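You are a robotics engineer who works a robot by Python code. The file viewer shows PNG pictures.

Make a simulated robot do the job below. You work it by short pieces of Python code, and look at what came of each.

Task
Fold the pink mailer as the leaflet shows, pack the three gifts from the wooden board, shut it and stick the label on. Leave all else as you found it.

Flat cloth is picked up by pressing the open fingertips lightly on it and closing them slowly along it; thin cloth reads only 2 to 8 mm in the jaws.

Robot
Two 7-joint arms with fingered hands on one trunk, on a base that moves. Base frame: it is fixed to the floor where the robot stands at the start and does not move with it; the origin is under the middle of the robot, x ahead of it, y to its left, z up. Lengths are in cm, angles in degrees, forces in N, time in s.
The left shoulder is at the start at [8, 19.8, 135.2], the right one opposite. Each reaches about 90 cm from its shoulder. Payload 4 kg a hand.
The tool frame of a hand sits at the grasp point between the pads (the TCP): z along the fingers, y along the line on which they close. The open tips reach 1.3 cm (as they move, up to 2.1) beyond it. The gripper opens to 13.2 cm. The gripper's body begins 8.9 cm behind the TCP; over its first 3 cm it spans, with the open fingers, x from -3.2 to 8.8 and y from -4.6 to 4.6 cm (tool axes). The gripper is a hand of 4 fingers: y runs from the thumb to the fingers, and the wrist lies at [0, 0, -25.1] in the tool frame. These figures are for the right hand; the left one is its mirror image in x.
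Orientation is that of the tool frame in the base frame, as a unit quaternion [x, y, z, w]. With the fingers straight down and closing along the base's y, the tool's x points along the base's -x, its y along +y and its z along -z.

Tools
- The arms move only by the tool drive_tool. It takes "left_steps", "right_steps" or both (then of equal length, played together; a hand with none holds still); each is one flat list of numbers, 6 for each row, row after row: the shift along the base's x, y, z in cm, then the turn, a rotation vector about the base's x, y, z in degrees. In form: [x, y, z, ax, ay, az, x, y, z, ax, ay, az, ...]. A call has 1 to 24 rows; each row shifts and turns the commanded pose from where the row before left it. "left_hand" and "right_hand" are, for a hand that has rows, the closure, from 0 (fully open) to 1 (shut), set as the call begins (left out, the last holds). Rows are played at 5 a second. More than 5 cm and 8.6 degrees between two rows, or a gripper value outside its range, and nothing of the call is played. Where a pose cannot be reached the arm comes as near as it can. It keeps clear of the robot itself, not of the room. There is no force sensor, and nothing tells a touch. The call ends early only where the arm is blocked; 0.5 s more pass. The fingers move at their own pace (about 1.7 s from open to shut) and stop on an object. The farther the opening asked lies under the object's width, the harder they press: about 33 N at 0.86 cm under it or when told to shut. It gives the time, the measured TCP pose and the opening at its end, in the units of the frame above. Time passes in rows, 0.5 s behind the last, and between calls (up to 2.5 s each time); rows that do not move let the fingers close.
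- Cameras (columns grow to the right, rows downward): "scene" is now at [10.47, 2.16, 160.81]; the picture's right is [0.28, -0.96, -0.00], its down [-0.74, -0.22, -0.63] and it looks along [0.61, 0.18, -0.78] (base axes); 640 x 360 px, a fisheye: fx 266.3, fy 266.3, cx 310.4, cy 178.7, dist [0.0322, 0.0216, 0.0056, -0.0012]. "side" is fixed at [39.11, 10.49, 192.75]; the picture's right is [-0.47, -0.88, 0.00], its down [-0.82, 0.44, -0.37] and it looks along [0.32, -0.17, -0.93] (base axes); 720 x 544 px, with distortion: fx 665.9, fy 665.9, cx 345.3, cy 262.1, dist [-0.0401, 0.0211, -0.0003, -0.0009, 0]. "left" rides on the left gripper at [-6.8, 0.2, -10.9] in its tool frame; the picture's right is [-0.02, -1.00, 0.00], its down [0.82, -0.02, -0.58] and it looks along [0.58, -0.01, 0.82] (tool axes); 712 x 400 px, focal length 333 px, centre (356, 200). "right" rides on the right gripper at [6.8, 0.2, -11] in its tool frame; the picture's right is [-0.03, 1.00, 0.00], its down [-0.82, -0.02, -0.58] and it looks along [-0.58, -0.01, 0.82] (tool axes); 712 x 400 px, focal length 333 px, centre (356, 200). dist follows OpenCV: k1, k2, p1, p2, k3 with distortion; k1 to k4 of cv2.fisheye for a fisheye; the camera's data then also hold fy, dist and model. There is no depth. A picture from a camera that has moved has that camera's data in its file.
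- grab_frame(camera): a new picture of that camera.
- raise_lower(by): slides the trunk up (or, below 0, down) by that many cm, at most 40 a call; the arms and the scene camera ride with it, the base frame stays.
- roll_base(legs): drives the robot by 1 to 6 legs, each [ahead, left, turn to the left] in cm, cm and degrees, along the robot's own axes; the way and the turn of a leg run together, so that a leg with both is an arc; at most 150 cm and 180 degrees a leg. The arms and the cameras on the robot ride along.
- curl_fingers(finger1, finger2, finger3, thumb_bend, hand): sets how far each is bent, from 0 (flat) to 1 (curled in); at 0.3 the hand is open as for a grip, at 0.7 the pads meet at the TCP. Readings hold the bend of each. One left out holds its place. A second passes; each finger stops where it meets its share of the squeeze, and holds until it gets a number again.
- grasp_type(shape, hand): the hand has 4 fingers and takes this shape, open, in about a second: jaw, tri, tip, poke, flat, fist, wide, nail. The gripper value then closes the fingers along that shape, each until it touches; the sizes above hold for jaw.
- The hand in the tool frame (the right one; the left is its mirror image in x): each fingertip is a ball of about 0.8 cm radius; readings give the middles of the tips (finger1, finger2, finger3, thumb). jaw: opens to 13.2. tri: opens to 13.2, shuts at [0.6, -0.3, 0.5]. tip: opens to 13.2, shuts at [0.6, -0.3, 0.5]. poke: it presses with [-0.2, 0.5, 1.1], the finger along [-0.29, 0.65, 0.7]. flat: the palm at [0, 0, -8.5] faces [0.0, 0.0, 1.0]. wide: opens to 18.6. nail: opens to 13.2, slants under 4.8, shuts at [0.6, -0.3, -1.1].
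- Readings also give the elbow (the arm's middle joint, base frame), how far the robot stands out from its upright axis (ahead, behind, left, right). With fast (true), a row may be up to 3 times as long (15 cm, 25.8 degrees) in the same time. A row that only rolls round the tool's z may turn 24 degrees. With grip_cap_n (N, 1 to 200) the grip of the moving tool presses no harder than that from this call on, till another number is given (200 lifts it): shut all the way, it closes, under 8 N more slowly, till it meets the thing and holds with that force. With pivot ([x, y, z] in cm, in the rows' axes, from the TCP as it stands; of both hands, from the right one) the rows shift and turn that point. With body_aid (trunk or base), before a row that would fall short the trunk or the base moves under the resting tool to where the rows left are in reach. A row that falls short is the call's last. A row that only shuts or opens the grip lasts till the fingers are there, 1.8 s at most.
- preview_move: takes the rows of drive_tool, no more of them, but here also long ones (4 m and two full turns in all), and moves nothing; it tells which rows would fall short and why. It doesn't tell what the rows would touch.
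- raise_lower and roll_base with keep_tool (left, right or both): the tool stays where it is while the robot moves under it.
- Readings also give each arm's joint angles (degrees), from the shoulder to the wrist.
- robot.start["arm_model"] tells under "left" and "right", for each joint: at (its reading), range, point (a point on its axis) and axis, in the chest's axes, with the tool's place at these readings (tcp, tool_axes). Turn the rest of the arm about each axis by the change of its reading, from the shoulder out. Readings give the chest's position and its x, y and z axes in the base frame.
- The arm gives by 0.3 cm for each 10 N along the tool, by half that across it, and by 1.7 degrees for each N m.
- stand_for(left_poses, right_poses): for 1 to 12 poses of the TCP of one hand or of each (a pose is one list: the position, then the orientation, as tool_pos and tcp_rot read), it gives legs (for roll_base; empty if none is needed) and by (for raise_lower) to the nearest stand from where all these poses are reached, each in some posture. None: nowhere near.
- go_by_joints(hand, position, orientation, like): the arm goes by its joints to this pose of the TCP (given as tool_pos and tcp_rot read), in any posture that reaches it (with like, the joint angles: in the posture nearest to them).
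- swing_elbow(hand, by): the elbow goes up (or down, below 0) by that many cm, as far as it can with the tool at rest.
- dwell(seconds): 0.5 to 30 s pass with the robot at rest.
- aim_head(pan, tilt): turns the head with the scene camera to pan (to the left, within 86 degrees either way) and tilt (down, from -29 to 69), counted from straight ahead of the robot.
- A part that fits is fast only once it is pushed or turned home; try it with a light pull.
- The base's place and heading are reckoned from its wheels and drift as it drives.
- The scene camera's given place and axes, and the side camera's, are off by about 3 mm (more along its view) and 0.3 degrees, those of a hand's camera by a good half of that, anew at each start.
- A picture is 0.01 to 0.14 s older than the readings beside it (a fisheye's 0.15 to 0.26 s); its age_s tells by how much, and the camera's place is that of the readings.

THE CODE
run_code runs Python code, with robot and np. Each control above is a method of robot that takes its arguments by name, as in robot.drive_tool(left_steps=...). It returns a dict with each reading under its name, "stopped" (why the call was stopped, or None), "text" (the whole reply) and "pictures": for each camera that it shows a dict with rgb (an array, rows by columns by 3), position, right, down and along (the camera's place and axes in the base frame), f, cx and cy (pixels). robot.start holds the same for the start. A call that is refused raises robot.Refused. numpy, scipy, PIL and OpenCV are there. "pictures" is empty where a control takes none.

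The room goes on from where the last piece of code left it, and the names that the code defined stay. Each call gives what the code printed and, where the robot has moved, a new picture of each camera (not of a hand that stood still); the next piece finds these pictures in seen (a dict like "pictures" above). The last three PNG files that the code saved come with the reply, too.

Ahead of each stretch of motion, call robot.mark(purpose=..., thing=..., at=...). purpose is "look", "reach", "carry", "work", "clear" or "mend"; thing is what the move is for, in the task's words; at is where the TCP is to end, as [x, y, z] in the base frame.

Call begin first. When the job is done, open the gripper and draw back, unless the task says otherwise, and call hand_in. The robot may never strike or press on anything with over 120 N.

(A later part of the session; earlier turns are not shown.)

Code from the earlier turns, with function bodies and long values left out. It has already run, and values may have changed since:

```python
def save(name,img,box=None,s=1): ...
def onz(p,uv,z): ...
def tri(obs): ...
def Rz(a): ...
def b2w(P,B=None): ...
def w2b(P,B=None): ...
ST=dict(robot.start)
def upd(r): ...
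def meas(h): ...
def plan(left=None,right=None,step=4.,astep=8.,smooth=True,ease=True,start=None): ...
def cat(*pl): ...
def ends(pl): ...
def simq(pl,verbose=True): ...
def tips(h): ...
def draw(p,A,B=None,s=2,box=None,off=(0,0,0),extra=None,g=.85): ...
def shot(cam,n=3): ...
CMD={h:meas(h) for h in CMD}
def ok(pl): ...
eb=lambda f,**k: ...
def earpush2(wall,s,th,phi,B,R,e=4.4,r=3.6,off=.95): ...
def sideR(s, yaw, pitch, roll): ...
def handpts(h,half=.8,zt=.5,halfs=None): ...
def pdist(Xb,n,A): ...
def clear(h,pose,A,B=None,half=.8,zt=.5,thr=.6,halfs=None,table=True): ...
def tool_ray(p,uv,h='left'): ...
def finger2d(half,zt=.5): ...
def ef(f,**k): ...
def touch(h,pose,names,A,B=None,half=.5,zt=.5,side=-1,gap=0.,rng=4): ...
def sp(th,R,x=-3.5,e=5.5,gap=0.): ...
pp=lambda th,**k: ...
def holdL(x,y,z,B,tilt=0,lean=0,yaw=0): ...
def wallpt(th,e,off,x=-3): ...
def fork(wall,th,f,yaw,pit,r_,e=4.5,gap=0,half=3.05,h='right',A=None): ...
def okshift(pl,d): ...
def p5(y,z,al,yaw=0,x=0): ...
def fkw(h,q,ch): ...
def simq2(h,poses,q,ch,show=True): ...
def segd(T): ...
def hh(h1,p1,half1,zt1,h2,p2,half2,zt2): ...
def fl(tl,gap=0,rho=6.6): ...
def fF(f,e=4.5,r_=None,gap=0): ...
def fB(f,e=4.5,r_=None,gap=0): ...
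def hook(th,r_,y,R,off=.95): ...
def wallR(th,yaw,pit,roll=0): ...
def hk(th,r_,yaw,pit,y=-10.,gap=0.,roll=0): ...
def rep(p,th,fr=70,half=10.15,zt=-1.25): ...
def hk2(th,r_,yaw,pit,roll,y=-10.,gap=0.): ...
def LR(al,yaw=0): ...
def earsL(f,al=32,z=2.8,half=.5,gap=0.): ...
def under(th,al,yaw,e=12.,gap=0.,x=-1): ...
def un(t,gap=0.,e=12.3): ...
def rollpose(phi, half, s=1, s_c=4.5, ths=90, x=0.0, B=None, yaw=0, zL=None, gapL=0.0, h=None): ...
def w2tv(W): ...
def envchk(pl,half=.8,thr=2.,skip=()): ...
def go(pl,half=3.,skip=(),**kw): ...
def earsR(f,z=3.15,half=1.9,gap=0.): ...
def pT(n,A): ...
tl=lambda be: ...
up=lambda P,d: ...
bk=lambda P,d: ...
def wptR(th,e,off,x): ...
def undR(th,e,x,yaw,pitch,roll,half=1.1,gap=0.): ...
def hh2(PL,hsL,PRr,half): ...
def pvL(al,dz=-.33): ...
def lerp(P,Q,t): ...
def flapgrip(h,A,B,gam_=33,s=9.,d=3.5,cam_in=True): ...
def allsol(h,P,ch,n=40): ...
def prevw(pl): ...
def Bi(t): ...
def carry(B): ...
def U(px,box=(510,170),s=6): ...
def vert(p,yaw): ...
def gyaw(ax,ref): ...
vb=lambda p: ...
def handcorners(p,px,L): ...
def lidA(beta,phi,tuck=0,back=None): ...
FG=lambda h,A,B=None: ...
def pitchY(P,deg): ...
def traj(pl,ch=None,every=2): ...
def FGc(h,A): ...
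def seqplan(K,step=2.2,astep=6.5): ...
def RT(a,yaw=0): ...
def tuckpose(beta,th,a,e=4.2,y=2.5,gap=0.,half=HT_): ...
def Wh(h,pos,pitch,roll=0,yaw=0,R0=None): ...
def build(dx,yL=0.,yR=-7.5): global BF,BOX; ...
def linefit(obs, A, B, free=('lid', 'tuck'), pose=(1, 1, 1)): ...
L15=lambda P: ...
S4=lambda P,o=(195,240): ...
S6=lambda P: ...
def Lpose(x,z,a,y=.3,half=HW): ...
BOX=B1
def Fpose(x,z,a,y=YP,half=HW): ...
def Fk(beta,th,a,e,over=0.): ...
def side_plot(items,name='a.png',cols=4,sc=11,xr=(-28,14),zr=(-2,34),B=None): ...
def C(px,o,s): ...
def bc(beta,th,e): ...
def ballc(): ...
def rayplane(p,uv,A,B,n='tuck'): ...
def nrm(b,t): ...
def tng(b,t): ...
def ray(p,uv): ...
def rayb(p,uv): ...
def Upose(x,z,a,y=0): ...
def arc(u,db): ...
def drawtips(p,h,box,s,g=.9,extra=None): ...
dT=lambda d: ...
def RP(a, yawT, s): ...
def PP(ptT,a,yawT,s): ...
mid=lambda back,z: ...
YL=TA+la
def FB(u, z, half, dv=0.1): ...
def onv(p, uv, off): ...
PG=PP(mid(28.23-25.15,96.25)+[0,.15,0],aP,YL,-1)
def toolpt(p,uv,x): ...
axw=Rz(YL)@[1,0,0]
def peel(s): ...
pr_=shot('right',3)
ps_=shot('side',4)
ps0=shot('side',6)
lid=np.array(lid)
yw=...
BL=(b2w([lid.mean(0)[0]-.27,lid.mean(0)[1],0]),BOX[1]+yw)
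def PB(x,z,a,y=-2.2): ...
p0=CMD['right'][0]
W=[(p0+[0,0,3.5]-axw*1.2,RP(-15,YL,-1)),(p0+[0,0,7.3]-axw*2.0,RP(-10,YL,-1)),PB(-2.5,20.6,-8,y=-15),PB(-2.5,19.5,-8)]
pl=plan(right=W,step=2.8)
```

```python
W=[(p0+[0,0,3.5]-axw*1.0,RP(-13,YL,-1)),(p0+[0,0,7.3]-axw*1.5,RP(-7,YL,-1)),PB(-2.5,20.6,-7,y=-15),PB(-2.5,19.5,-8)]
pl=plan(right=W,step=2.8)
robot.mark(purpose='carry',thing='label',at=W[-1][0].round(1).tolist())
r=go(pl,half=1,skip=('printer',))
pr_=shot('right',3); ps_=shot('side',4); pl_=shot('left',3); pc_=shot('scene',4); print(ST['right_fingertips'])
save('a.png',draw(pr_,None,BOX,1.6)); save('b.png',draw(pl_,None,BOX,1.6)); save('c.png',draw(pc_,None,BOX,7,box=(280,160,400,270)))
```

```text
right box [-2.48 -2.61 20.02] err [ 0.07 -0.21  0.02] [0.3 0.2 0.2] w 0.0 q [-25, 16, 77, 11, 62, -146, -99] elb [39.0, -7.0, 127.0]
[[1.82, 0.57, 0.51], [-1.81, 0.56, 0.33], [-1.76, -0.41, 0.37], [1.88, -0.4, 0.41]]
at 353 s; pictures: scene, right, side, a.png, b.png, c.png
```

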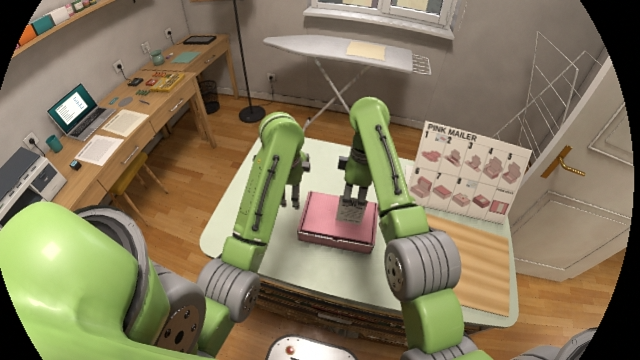

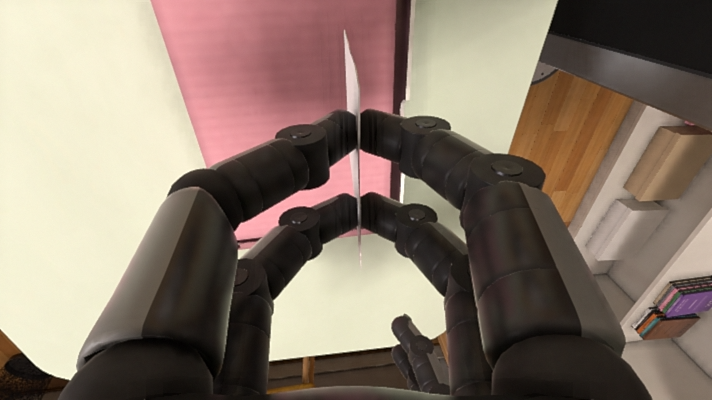

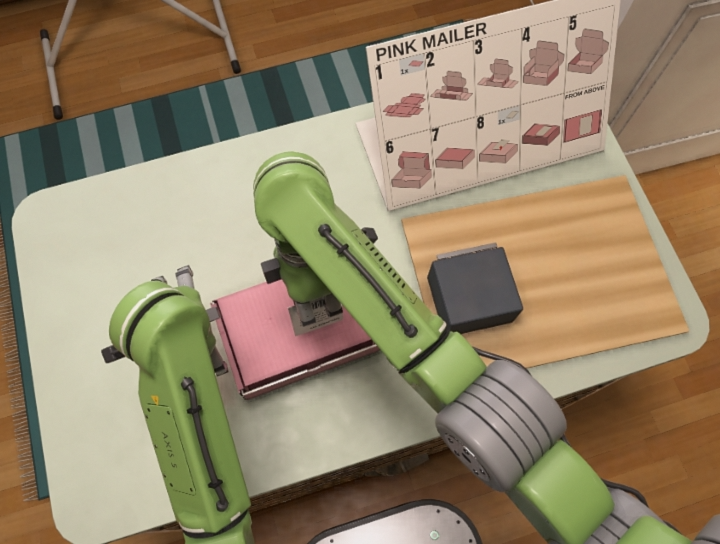

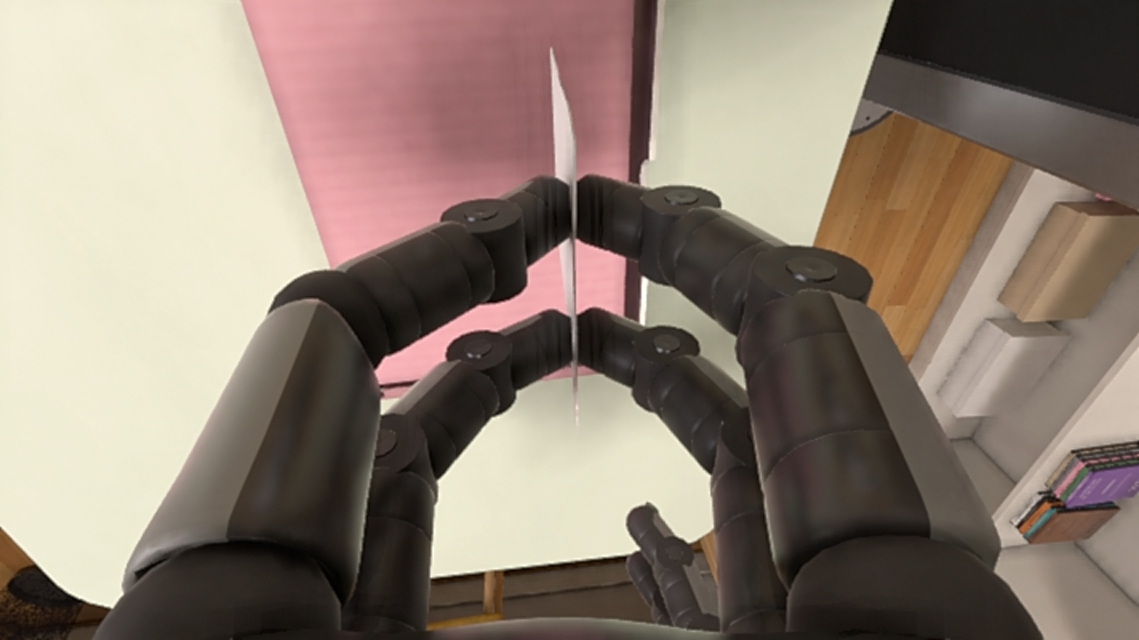

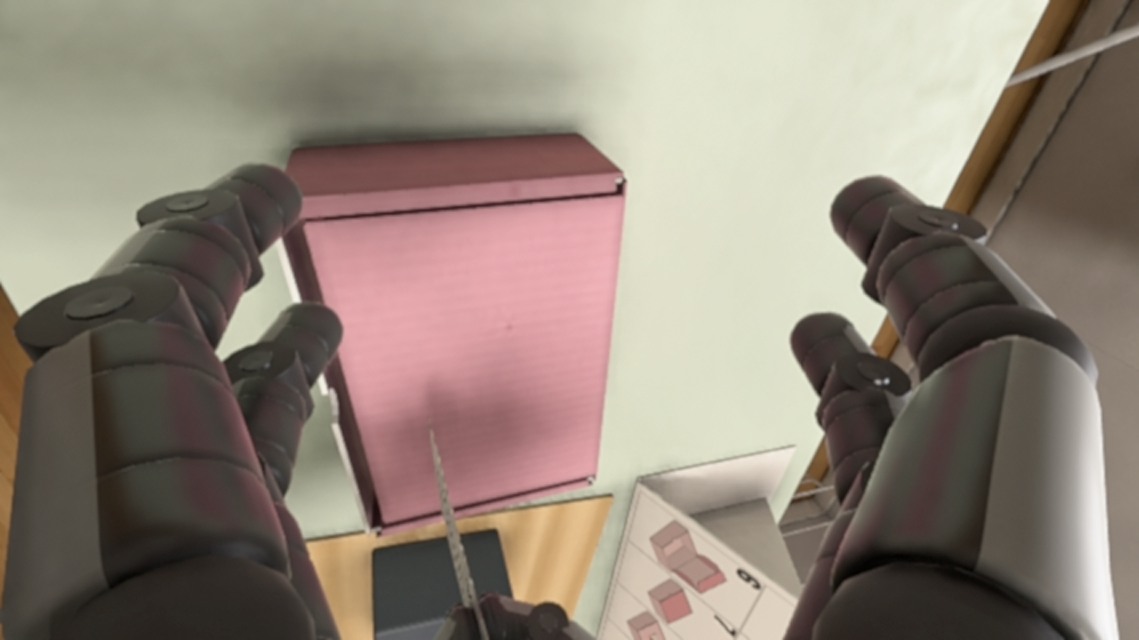

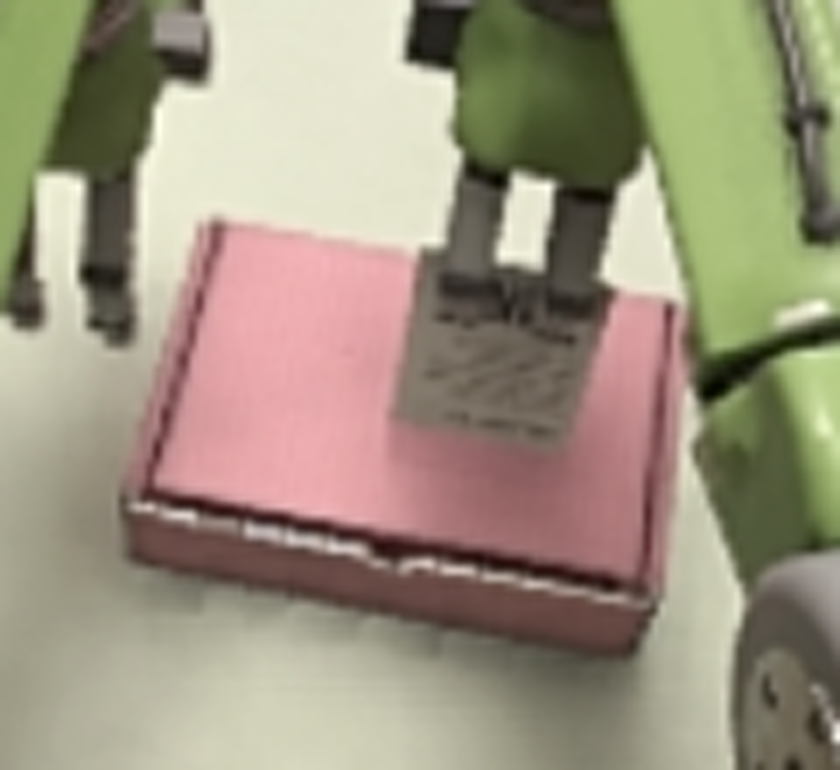

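```python
save('a.png',draw(ps_,None,BOX,10,box=(275,285,365,350),g=.8)); save('b.png',draw(pr_,None,BOX,4,box=(130,0,440,280),g=.8))
bl=lambda X: w2b(X,BL).round(2)
def ony(p,uv,y): nv=Rz(BL[1])@[0,1,0]; o=BL[0]+y*nv; d=ray(p,uv)[0]; return bl(p['position']+d*((o-p['position'])@nv)/(d@nv))
print('TCP',bl(meas('right')[0]))
print('BR right cam',[ony(pr_,C((551,47),(0,0),1.6),y).tolist() for y in(-6.4,-6.2,-6.)])
print('BL left cam',[ony(pl_,C((432,429),(0,0),1.6),y).tolist() for y in(1.2,1.4,1.6)])
X,e=tri([(pr_,C((551,47),(0,0),1.6)),(pc_,C((565,452),(280,160),7))]); print('BR',bl(X),e)
X,e=tri([(pl_,C((432,429),(0,0),1.6)),(pc_,C((390,415),(280,160),7))]); print('BL',bl(X),e)
for nm,p,px in(('lid by left cam',pl_,[(305,221),(623,194),(595,477),(383,523)]),('lid by right cam',pr_,[(243,0),(325,260),(634,0),(626,300),(383,394),(560,370)])):
    print(nm,[bl(onz(p,C(q,(0,0),1.6),85.85+7.1)[0])[:2].tolist() for q in px])
print('scene',[bl(onz(pc_,C(q,(280,160),7),85.85+7.1)[0])[:2].tolist() for q in[(160,487),(222,222),(665,302),(635,582)]])
```

```text
TCP [-2.35 -2.41 20.02]
BR right cam [[-3.12, -6.4, 10.63], [-3.26, -6.2, 9.27], [-3.41, -6.0, 7.91]]
BL left cam [[-3.24, 1.2, 10.86], [-3.24, 1.4, 11.05], [-3.24, 1.6, 11.25]]
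BR [-3.08 -5.89  9.85] [array([-1.8,  7.7]), array([1.2, 0.7])]
BL [-3.4   1.92 11.38] [array([-2.3, -1.2]), array([ 0.4, -0.6])]
lid by left cam [[-7.13, 11.04], [7.45, 11.1], [7.68, -10.76], [-7.14, -10.36]]
lid by right cam [[7.58, -7.9], [7.71, 2.73], [-6.85, -7.39], [-7.06, 6.74], [6.98, 11.54], [-3.26, 11.23]]
scene [[-6.77, 11.11], [7.59, 11.65], [7.6, -9.44], [-6.98, -9.48]]
at 353 s; pictures: a.png, b.png
```

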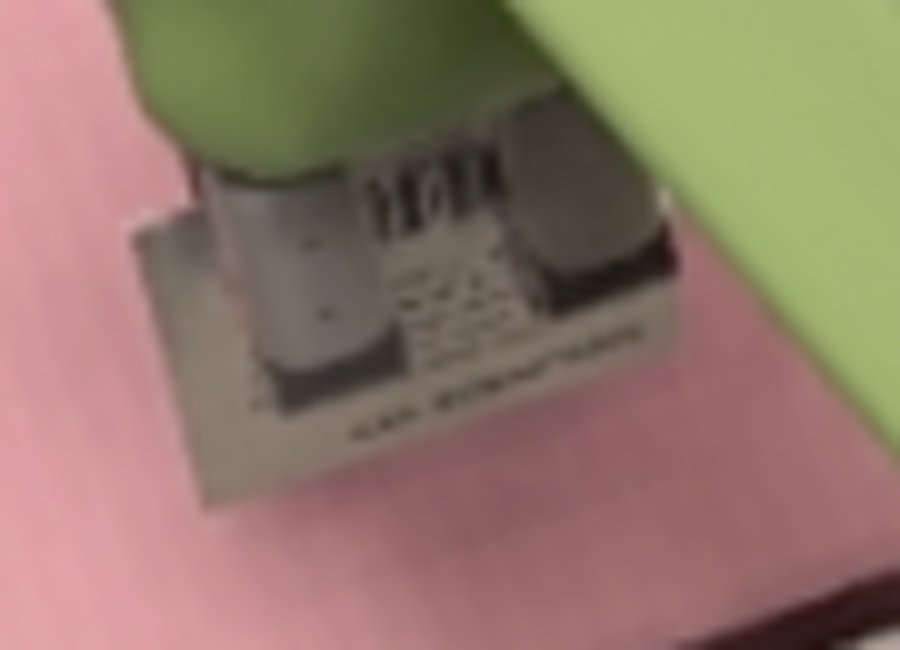

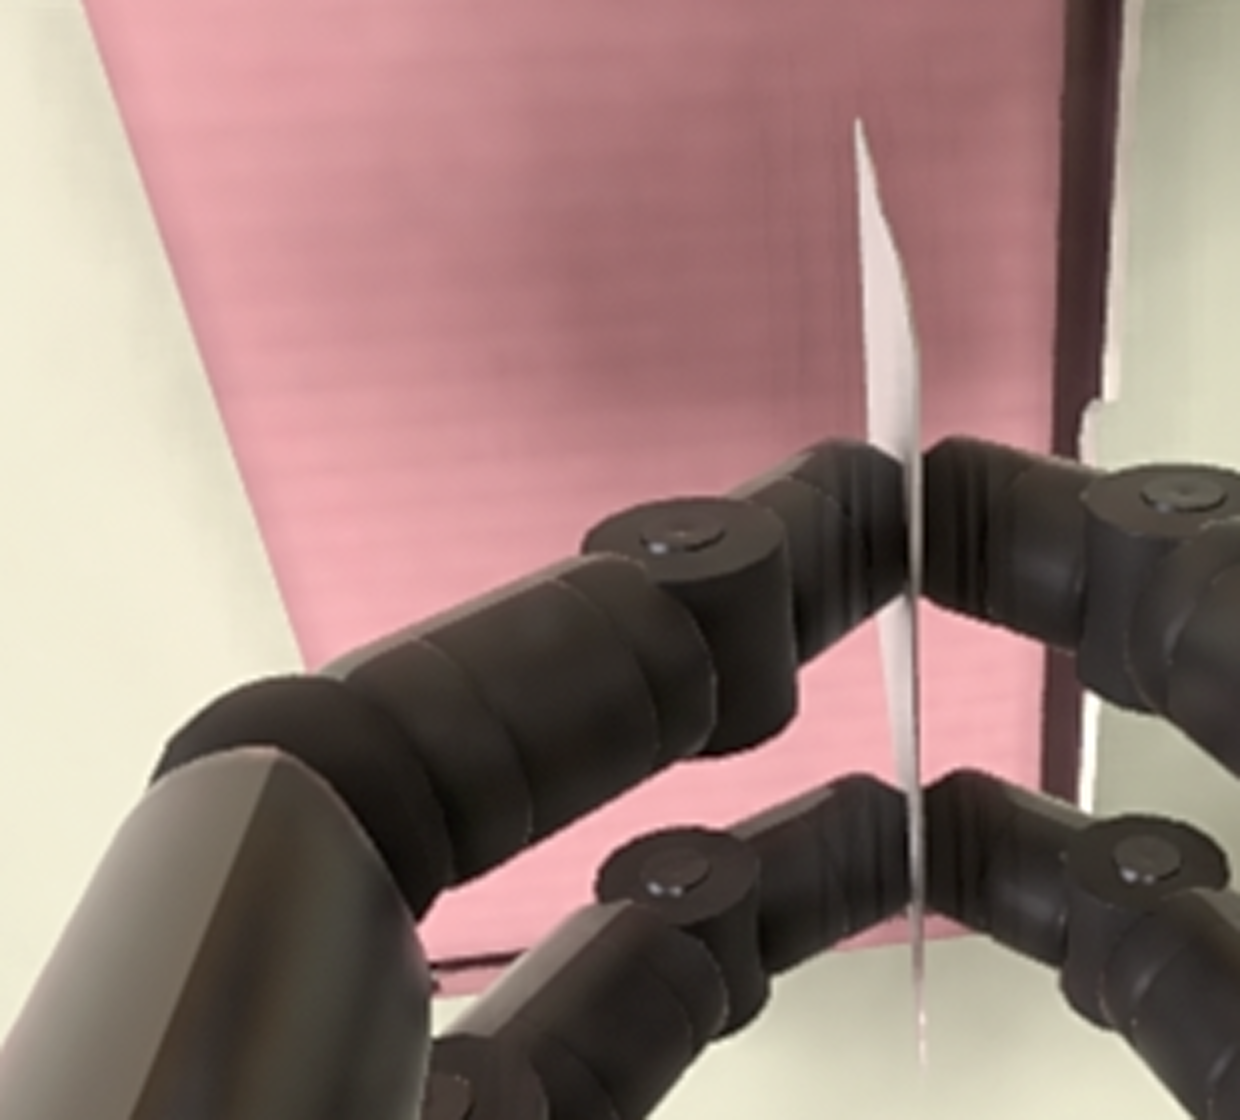

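```python
print('notch',[bl(onz(pr_,C(q,(130,0),4),85.85+7.15)[0])[:2].tolist() for q in[(1108,402),(1090,690)]])
print('notch left cam',[bl(onz(pl_,C(q,(0,0),1.6),85.85+7.15)[0])[:2].tolist() for q in[(326,391),(336,424)]])
X,e=tri([(pr_,C((857,116),(130,0),4)),(ps_,C((680,352),(275,285),10))]); print('BR',bl(X),e)
for nm,q,zs in(('BL',(205,510),(9.2,9.6)),('BR',(680,352),(9.2,9.6)),('TL',(132,232),(20.8,))):
    print(nm,[bl(onz(ps_,C(q,(275,285),10),85.85+z)[0]).tolist() for z in zs])
print('TL right cam',[ony(pr_,C((923,1066),(130,0),4),y).tolist() for y in(1.3,1.5)])
print('dot',bl(onz(ps0,C((378,344),(195,250),5),85.85+7.05)[0]),bl(onz(pl_,C((509,326),(0,0),1.6),85.85+7.05)[0]))
```

```text
notch [[-7.94, -0.94], [-7.96, 5.27]]
notch left cam [[-8.19, 1.61], [-8.18, -0.83]]
BR [-3.26 -6.43  9.86] [array([ 1.1, -2.3]), array([-0.9, -0.2])]
BL [[-2.91, 1.02, 9.2], [-3.02, 1.03, 9.6]]
BR [[-3.15, -6.61, 9.2], [-3.26, -6.57, 9.6]]
TL [[-2.14, 0.92, 20.8]]
TL right cam [[-2.3, 1.3, 20.92], [-2.33, 1.5, 20.73]]
dot [1.71 3.7  7.05] [1.54 3.99 7.05]
at 353 s; pictures: none, as the robot has not moved
```

```python
def chain(p3,p2,a,E=-5.87,y=-1.8):
    r=np.radians([p3,p2,90+a]); L=np.array([3.87,3.87,2.52]); return PB(E+L@np.cos(r),7.1+L@np.sin(r),a,y=y)
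W=[PB(-4.6,18.4,-11,y=-1.9),PB(-4.6,17.4,-13,y=-1.8),chain(70,76,-14),chain(55,68,-14),chain(38,56,-14),chain(20,43,-14)]
W2=[chain(3,30,-14),chain(0,15,-14),chain(0,3,-14)]
pl=plan(right=W,step=1.1); pl2=plan(right=W2,step=.9,start=ends(pl)); print(prevw(cat(pl,pl2))[:200]); simq(cat(pl,pl2))
print([hh('left',CMD['left'],6.7,.5,'right',b,1,.5)[2] for b in cat(pl,pl2)['right'][::3]])
robot.mark(purpose='carry',thing='label',at=W2[-1][0].round(1).tolist())
r=go(pl,half=1)
pr_=shot('right',3); ps_=shot('side',4); pl_=shot('left',3)
tg=b2w([[5.8,1.95,7.1],[5.8,-5.75,7.1],[-5.85,-5.75,7.1],[-5.85,1.95,7.1]],BL)
save('a.png',draw(pr_,None,BOX,1.6,extra=tg)); save('b.png',draw(pl_,None,BOX,3.5,box=(170,90,430,380),extra=tg)); save('c.png',draw(ps_,None,BOX,5,box=(195,250,400,420),extra=tg))
```

```text
every row is in reach
right fingertips at the last pose, as now bent (base frame): [[69.1, -0.1, 95.7], [69.5, 3.4, 95.8], [70.6, 3.3, 95.6], [70.1, -0.3, 95.6]]
right n 17 ikerr 0.02 end [ -23.   43.   30.   16.   51. -128. -114.] min [ -26.   14.   30.    7.   51. -147. -114.] max [ -23.   43.   80.   16.   64. -128.  -97.]
[5.0, 4.7, 5.9, 7.7, 7.8, 7.9]
right box [ 1.06 -1.98 14.08] err [-0.16  0.11  0.09] [0.1 0.2 0.1] w 0.0 q [-23, 36, 46, 12, 56, -137, -108] elb [45.0, -6.0, 126.0]
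at 356 s; pictures: scene, right, side, a.png, b.png, c.png
```

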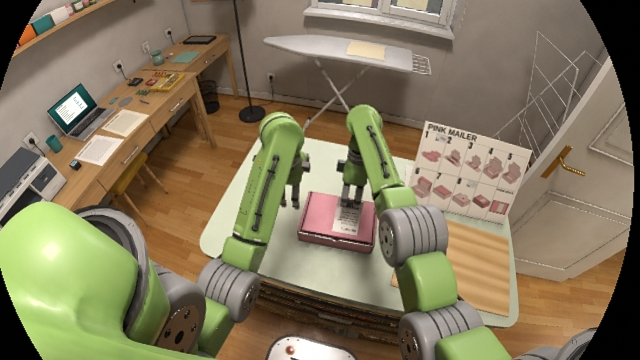

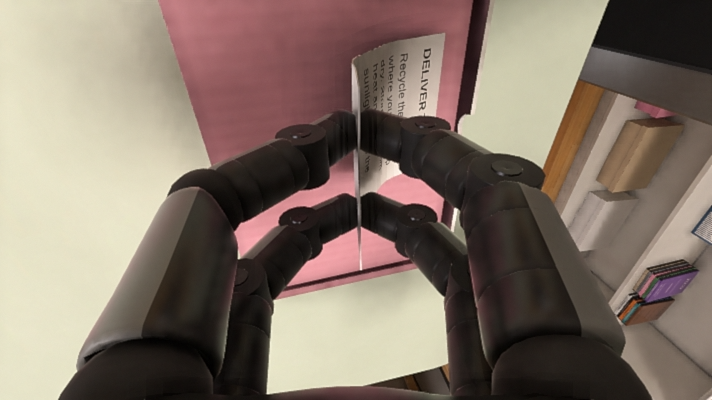

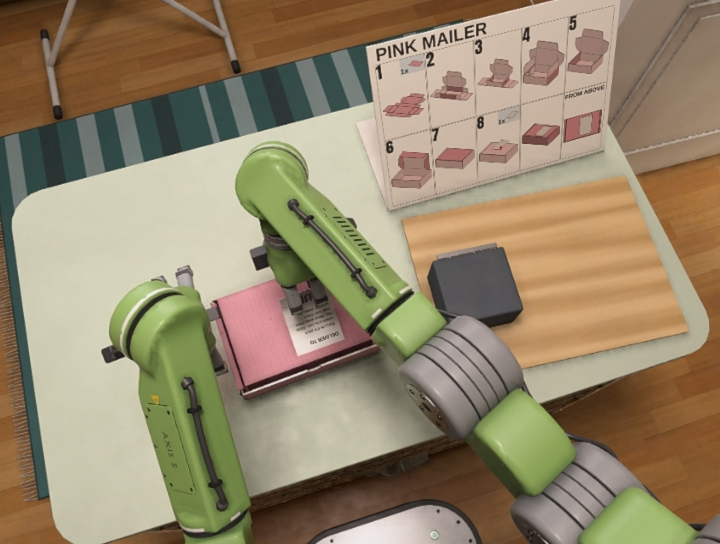

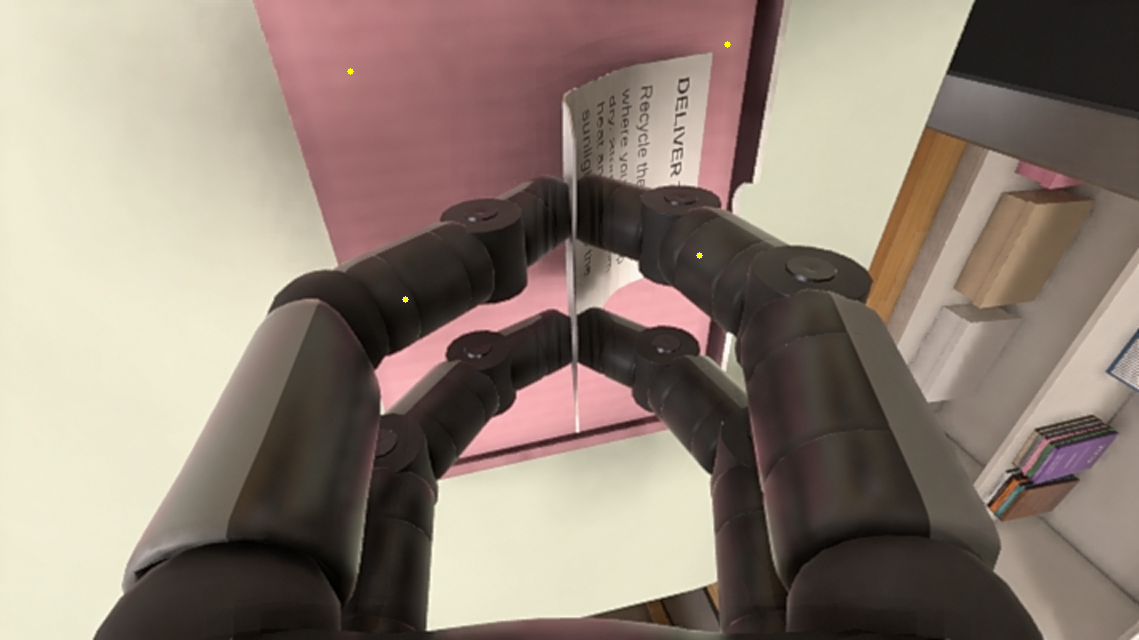

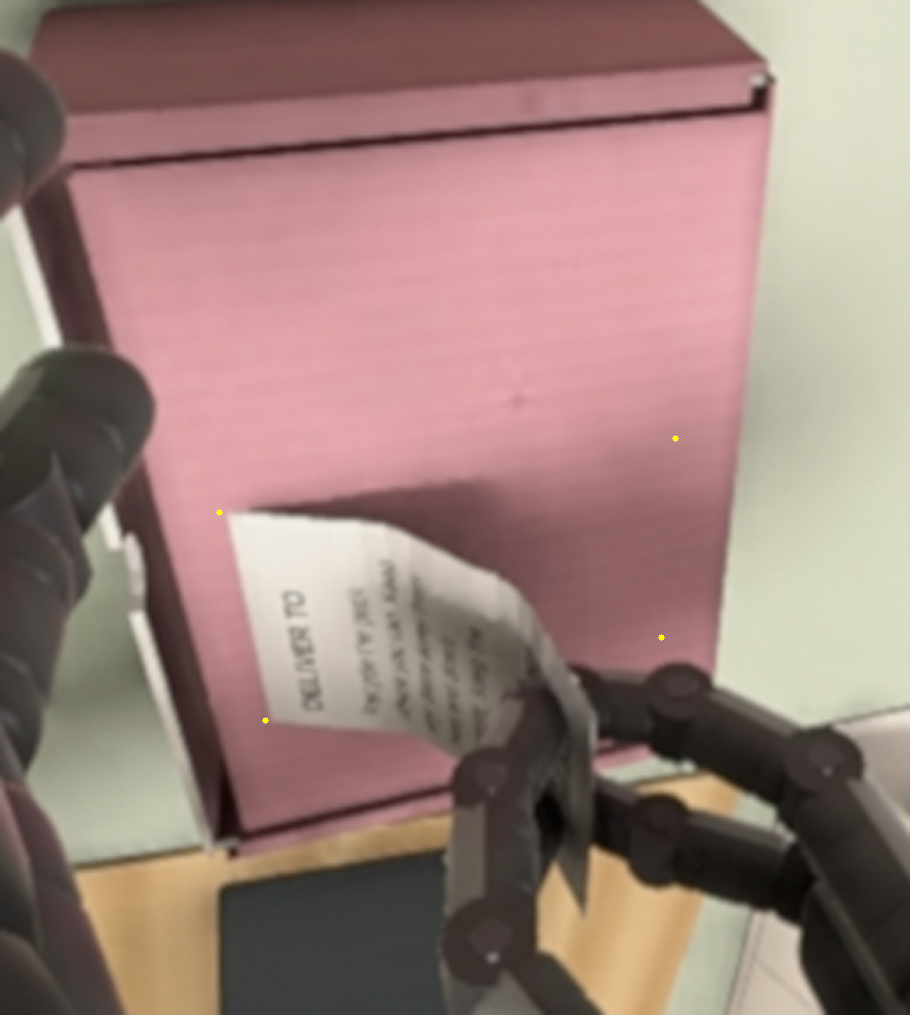

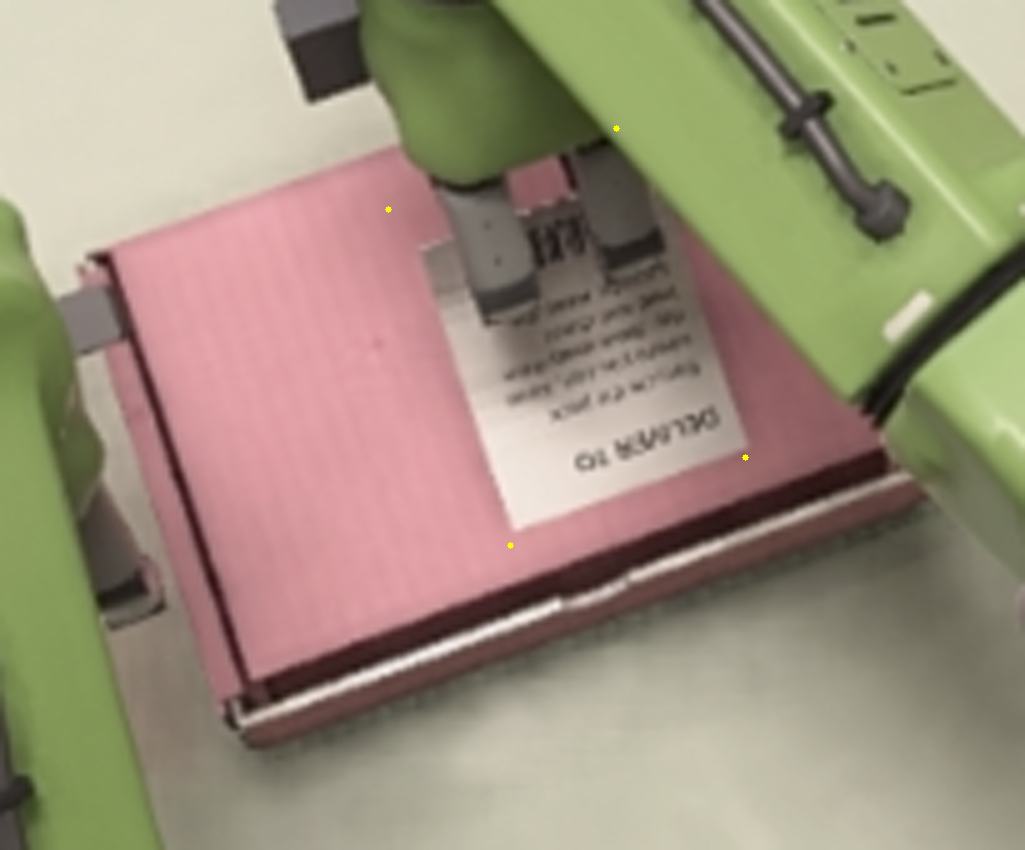

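```python
W2=[chain(3,30,-14,E=-5.75),chain(0,17,-14,E=-5.7),chain(0,7,-14,E=-5.7)]
pl2=plan(right=W2,step=.9)
robot.mark(purpose='carry',thing='label',at=W2[-1][0].round(1).tolist())
r=go(pl2,half=1)
pr_=shot('right',3); ps_=shot('side',4); pl_=shot('left',3)
save('a.png',draw(pr_,None,BOX,1.6,extra=tg)); save('b.png',draw(pl_,None,BOX,3.5,box=(170,90,430,380),extra=tg)); save('c.png',draw(ps_,None,BOX,5,box=(195,250,400,420),extra=tg))
```

```text
right box [ 2.72 -2.15 10.35] err [ 0.09 -0.02 -0.15] [-0.   0.3  0.1] w 0.0 q [-23, 44, 29, 17, 52, -130, -113] elb [46.0, -6.0, 125.0]
at 357 s; pictures: scene, right, side, a.png, b.png, c.png
```

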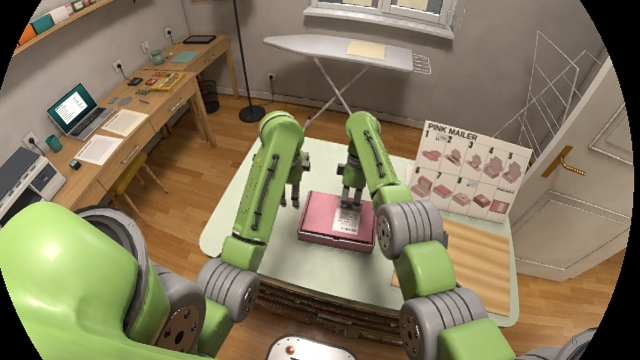

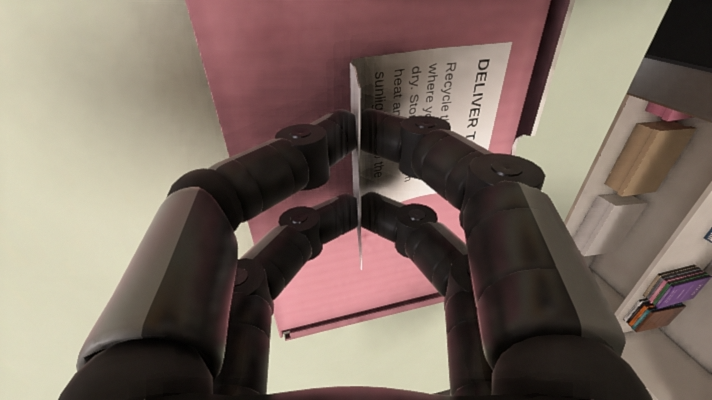

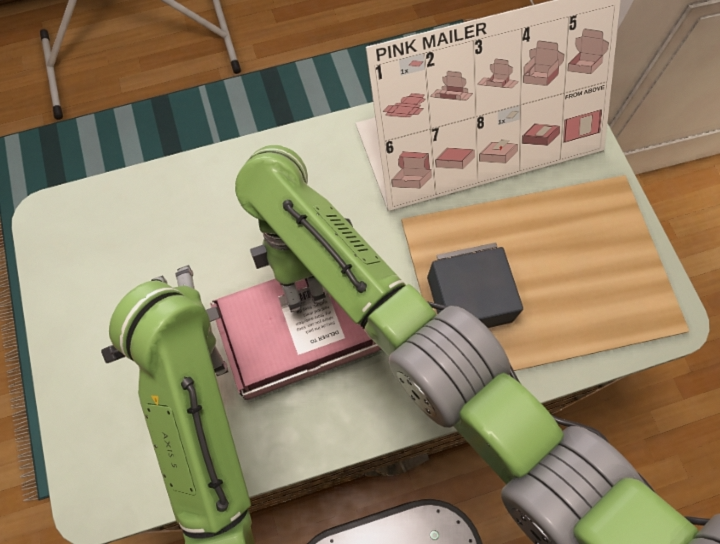

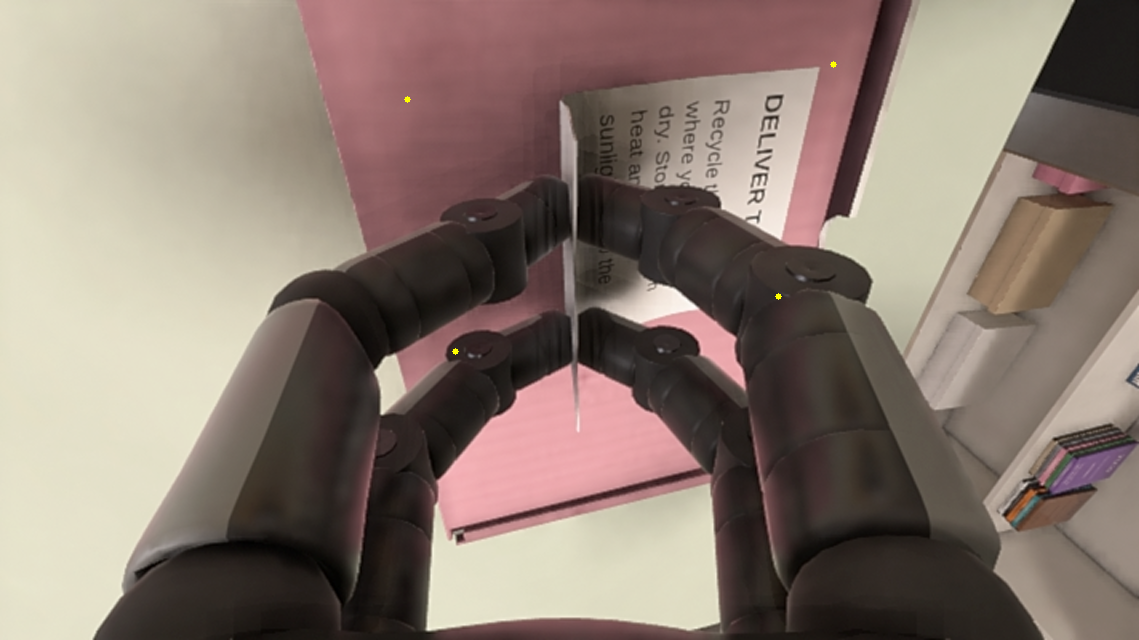

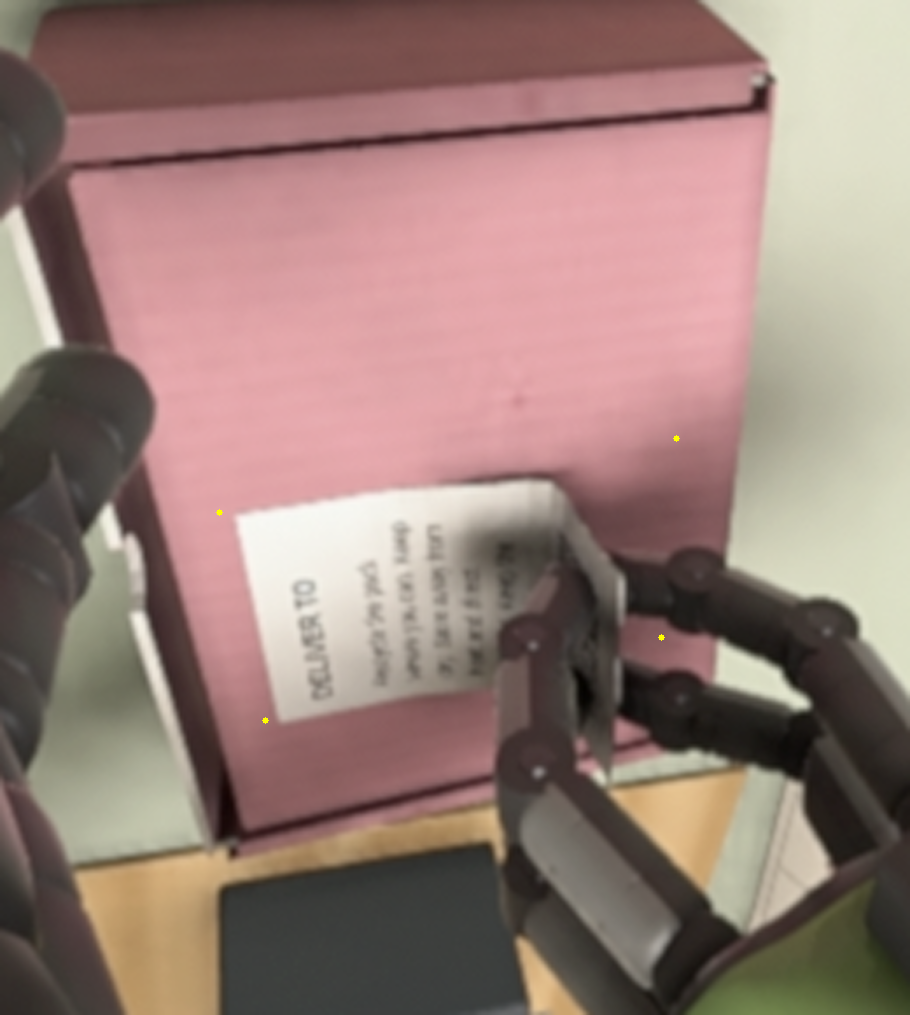

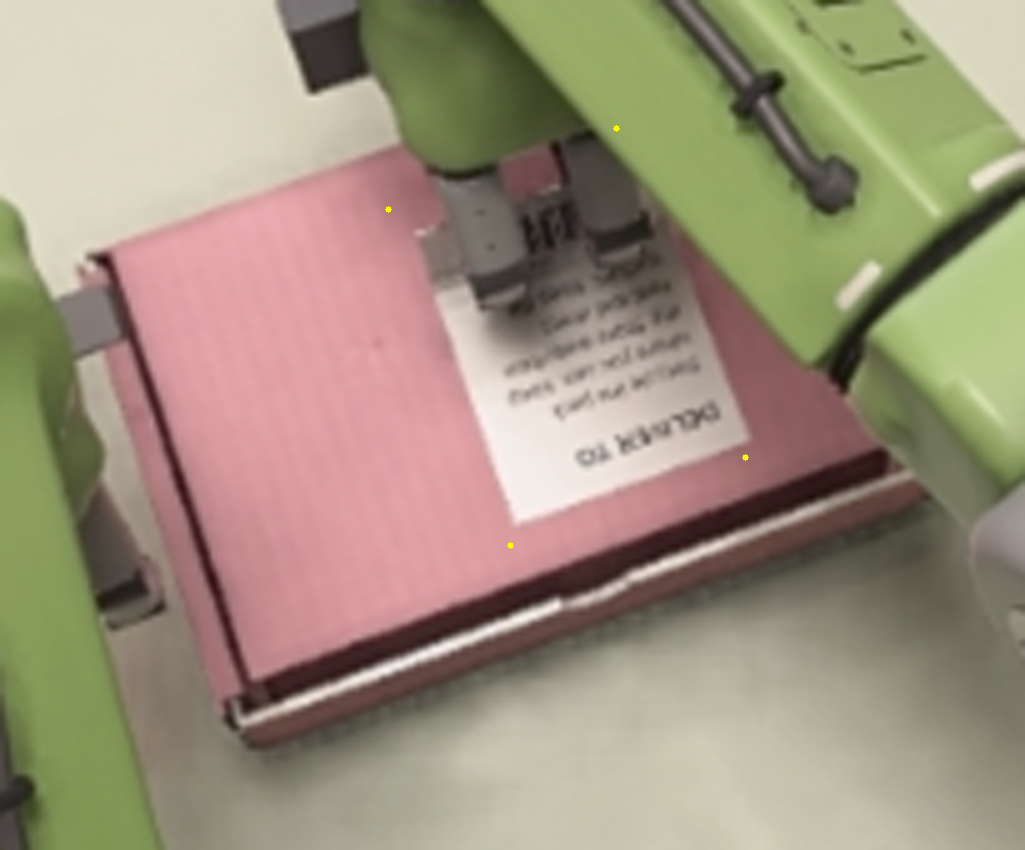

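```python
print([bl(onz(ps_,C(q,(195,250),5),85.85+7.07)[0])[:2].tolist() for q in[(514,525),(750,441),(438,300),(250,682),(112,256),(562,601),(630,578)]])
print([bl(onz(pl_,C(q,(170,90),3.5),85.85+7.07)[0])[:2].tolist() for q in[(236,516),(280,722),(400,490),(72,172),(243,833),(770,113),(714,660)]])
print([bl(onz(pr_,C(q,(0,0),1.6),85.85+7.07)[0])[:2].tolist() for q in[(819,67),(788,225),(690,78),(881,0),(828,215),(298,0),(365,245)]])
```

```text
[[-5.29, 1.64], [-5.39, -6.09], [2.39, 1.47], [-7.02, 10.71], [7.46, 10.67], [-8.04, 1.05], [-8.11, -1.13]]
[[-5.51, 1.72], [-5.49, -5.99], [-1.56, 1.7], [-7.15, 10.96], [-7.16, -10.54], [7.52, 11.01], [7.67, -7.37]]
[[-5.41, -5.71], [-5.59, -0.89], [-1.52, -5.71], [-6.87, -7.26], [-7.06, -1.05], [7.61, -7.88], [7.62, -2.15]]
at 357 s; pictures: none, as the robot has not moved
```

```python
dB=lambda d: Rz(BL[1])@np.array(d,float)
t1=(CMD['right'][0]+dB([-.55,.12,-.1]),CMD['right'][1])
robot.mark(purpose='carry',thing='label',at=t1[0].round(1).tolist())
r=go({'right':[t1]},half=1)
pl_=shot('left',3); save('a.png',draw(pl_,None,BOX,3.5,box=(170,90,430,380),extra=tg))
hP=4.5
robot.mark(purpose='clear',thing='label',at=t1[0].round(1).tolist())
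r=go({'right':[t1]*4},half=hP,right_hand=1-(2*hP-1.6)/18.6,grip_cap_n=200); print(ST['right_fingertips'])
pr_=shot('right',3); ps_=shot('side',4); pl_=shot('left',3)
save('b.png',draw(pl_,None,BOX,3.5,box=(170,90,430,380),extra=tg)); save('c.png',draw(pr_,None,BOX,1.6,extra=tg))
```

```text
right box [ 2.04 -1.95 10.51] err [-0.05  0.04  0.11] [-0.2  0.2  0.1] w 0.0 q [-23, 42, 32, 17, 52, -130, -113] elb [46.0, -6.0, 124.0]
right box [ 2.07 -1.97 10.47] err [-0.01  0.02  0.07] [0.1 0.2 0.1] w 7.03 q [-23, 42, 32, 17, 52, -130, -113] elb [46.0, -6.0, 124.0]
[[1.85, 3.9, 0.47], [-1.78, 3.84, 0.44], [-1.81, -4.18, 0.51], [1.91, -4.58, 0.45]]
at 361 s; pictures: scene, right, side, a.png, b.png, c.png
```

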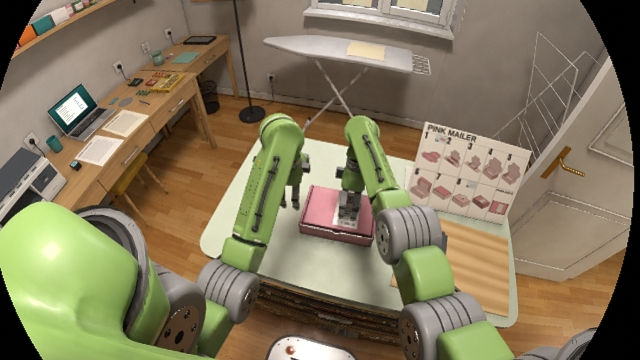

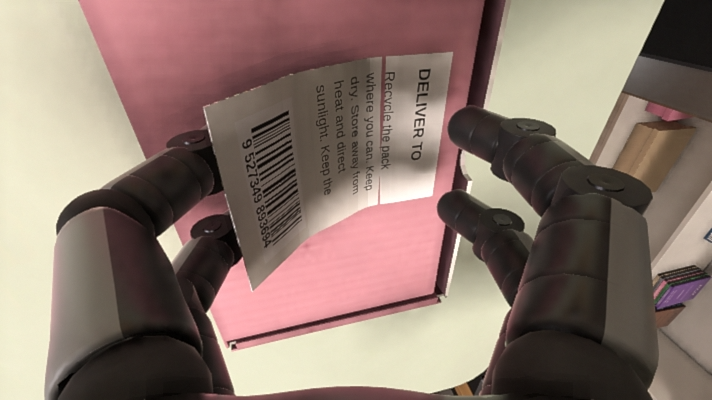

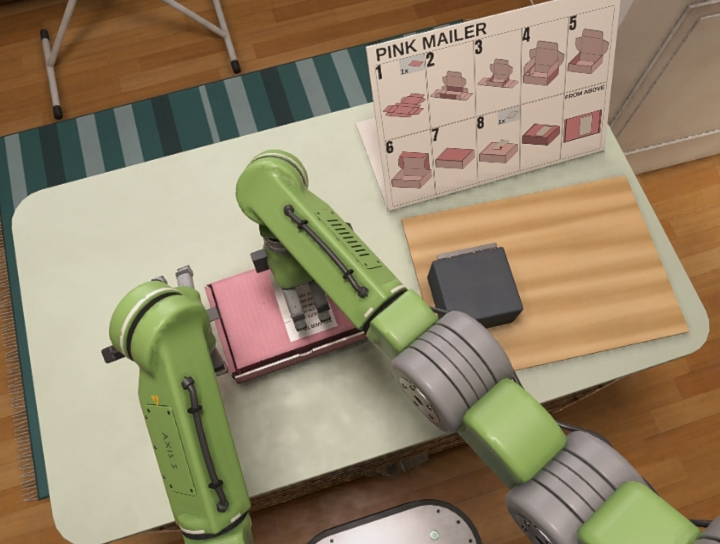

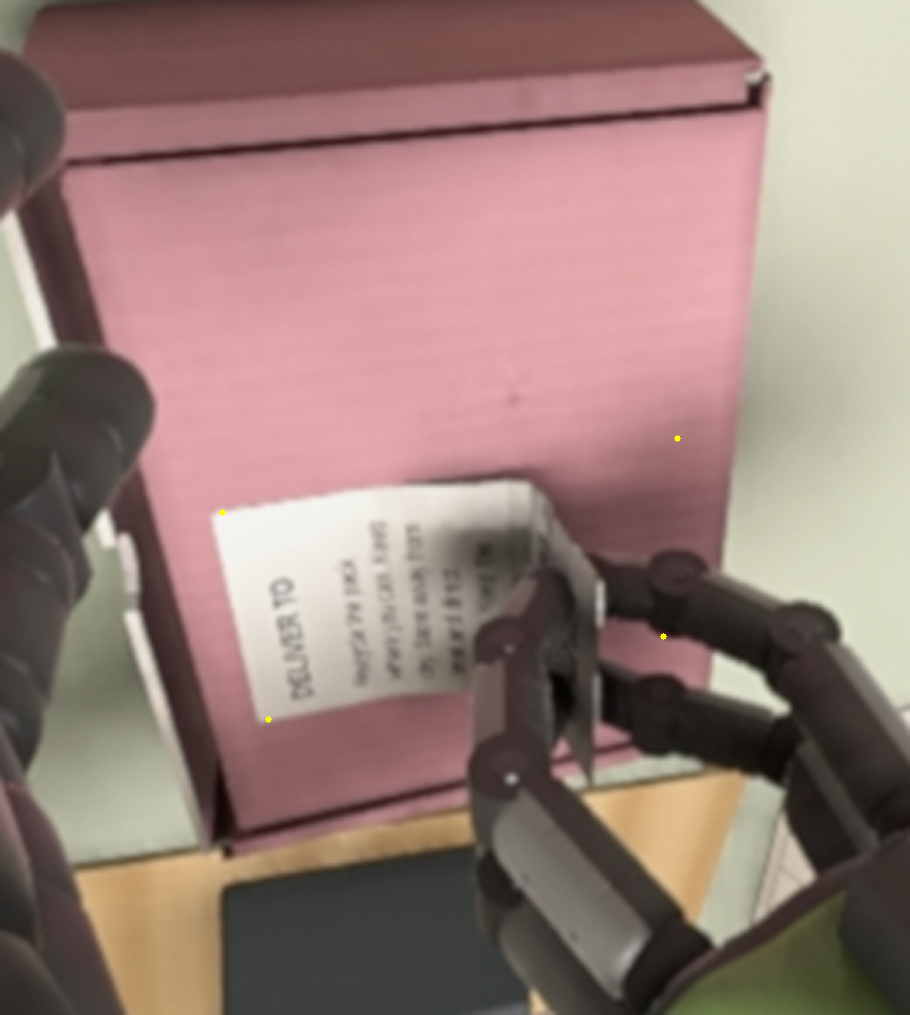

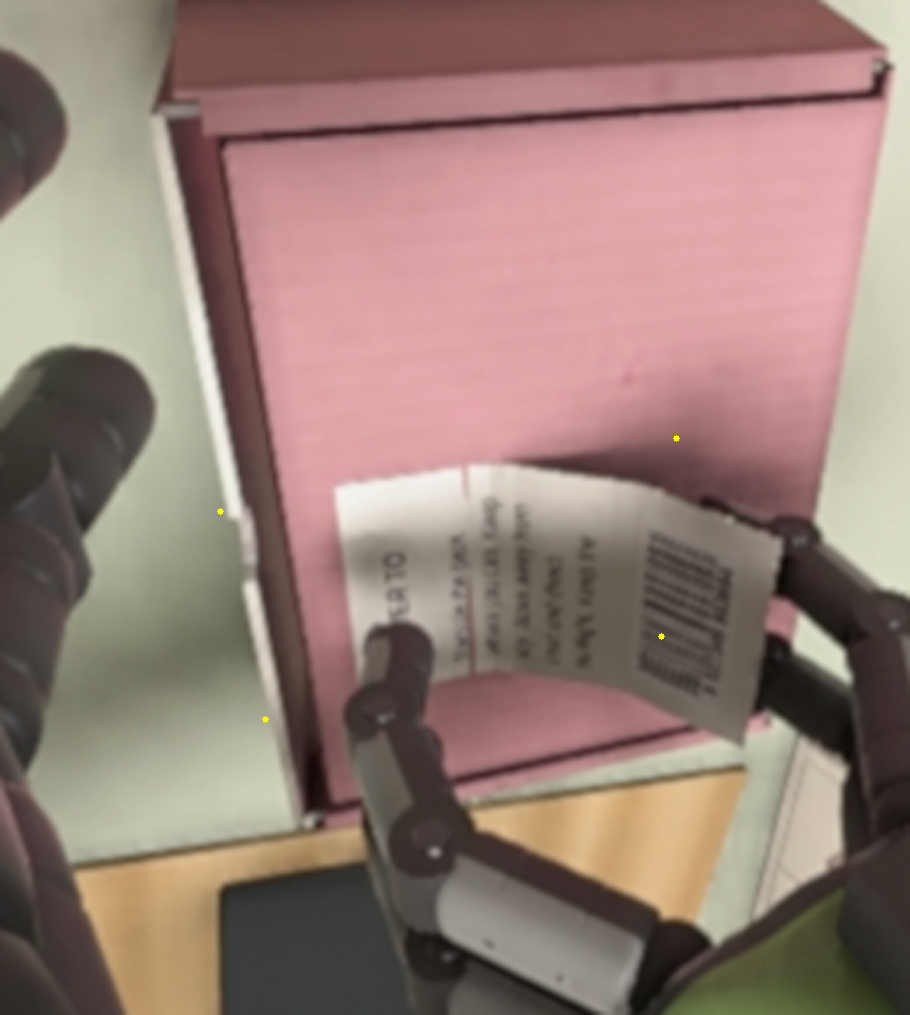

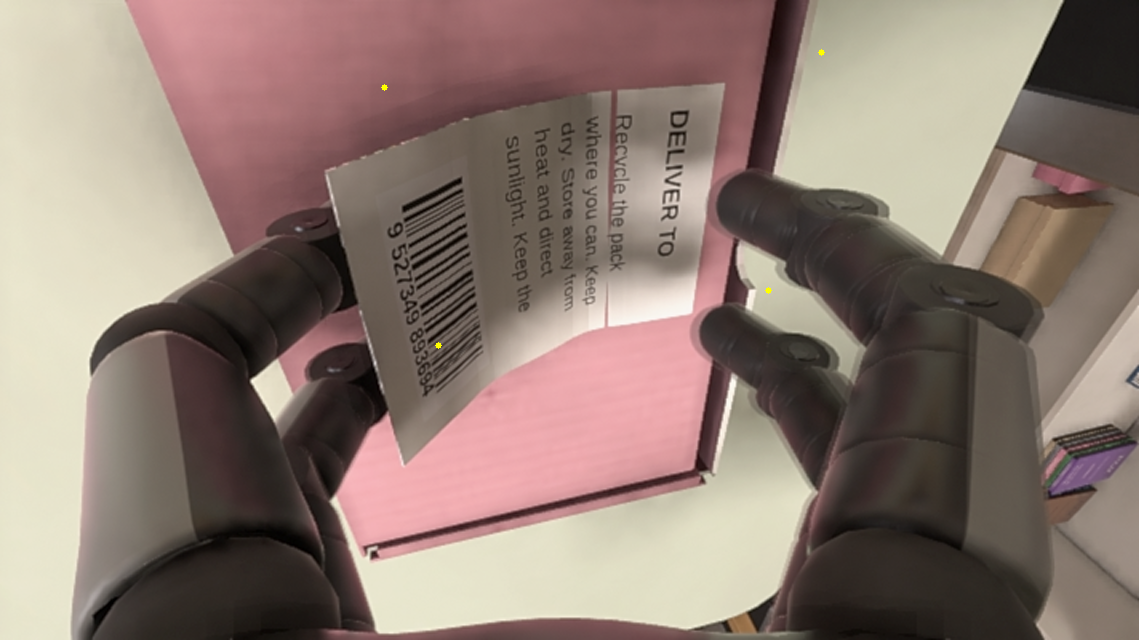

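```python
pr_=shot('right',3); ps_=shot('side',4); pl_=shot('left',3); pc_=shot('scene',4)
save('a.png',draw(pl_,None,BOX,3.5,box=(190,65,490,350))); save('b.png',drawtips(pr_,'right',(70,0,560,360),2.3)); save('c.png',draw(ps_,None,BOX,5,box=(190,235,395,405)))
print(bl(tips('right')))
```

```text
[[-1.72 -3.51 10.97]
 [-1.65  0.12 10.99]
 [ 6.1   0.16  8.95]
 [ 6.51 -3.56  8.91]]
at 361 s; pictures: a.png, b.png, c.png
```

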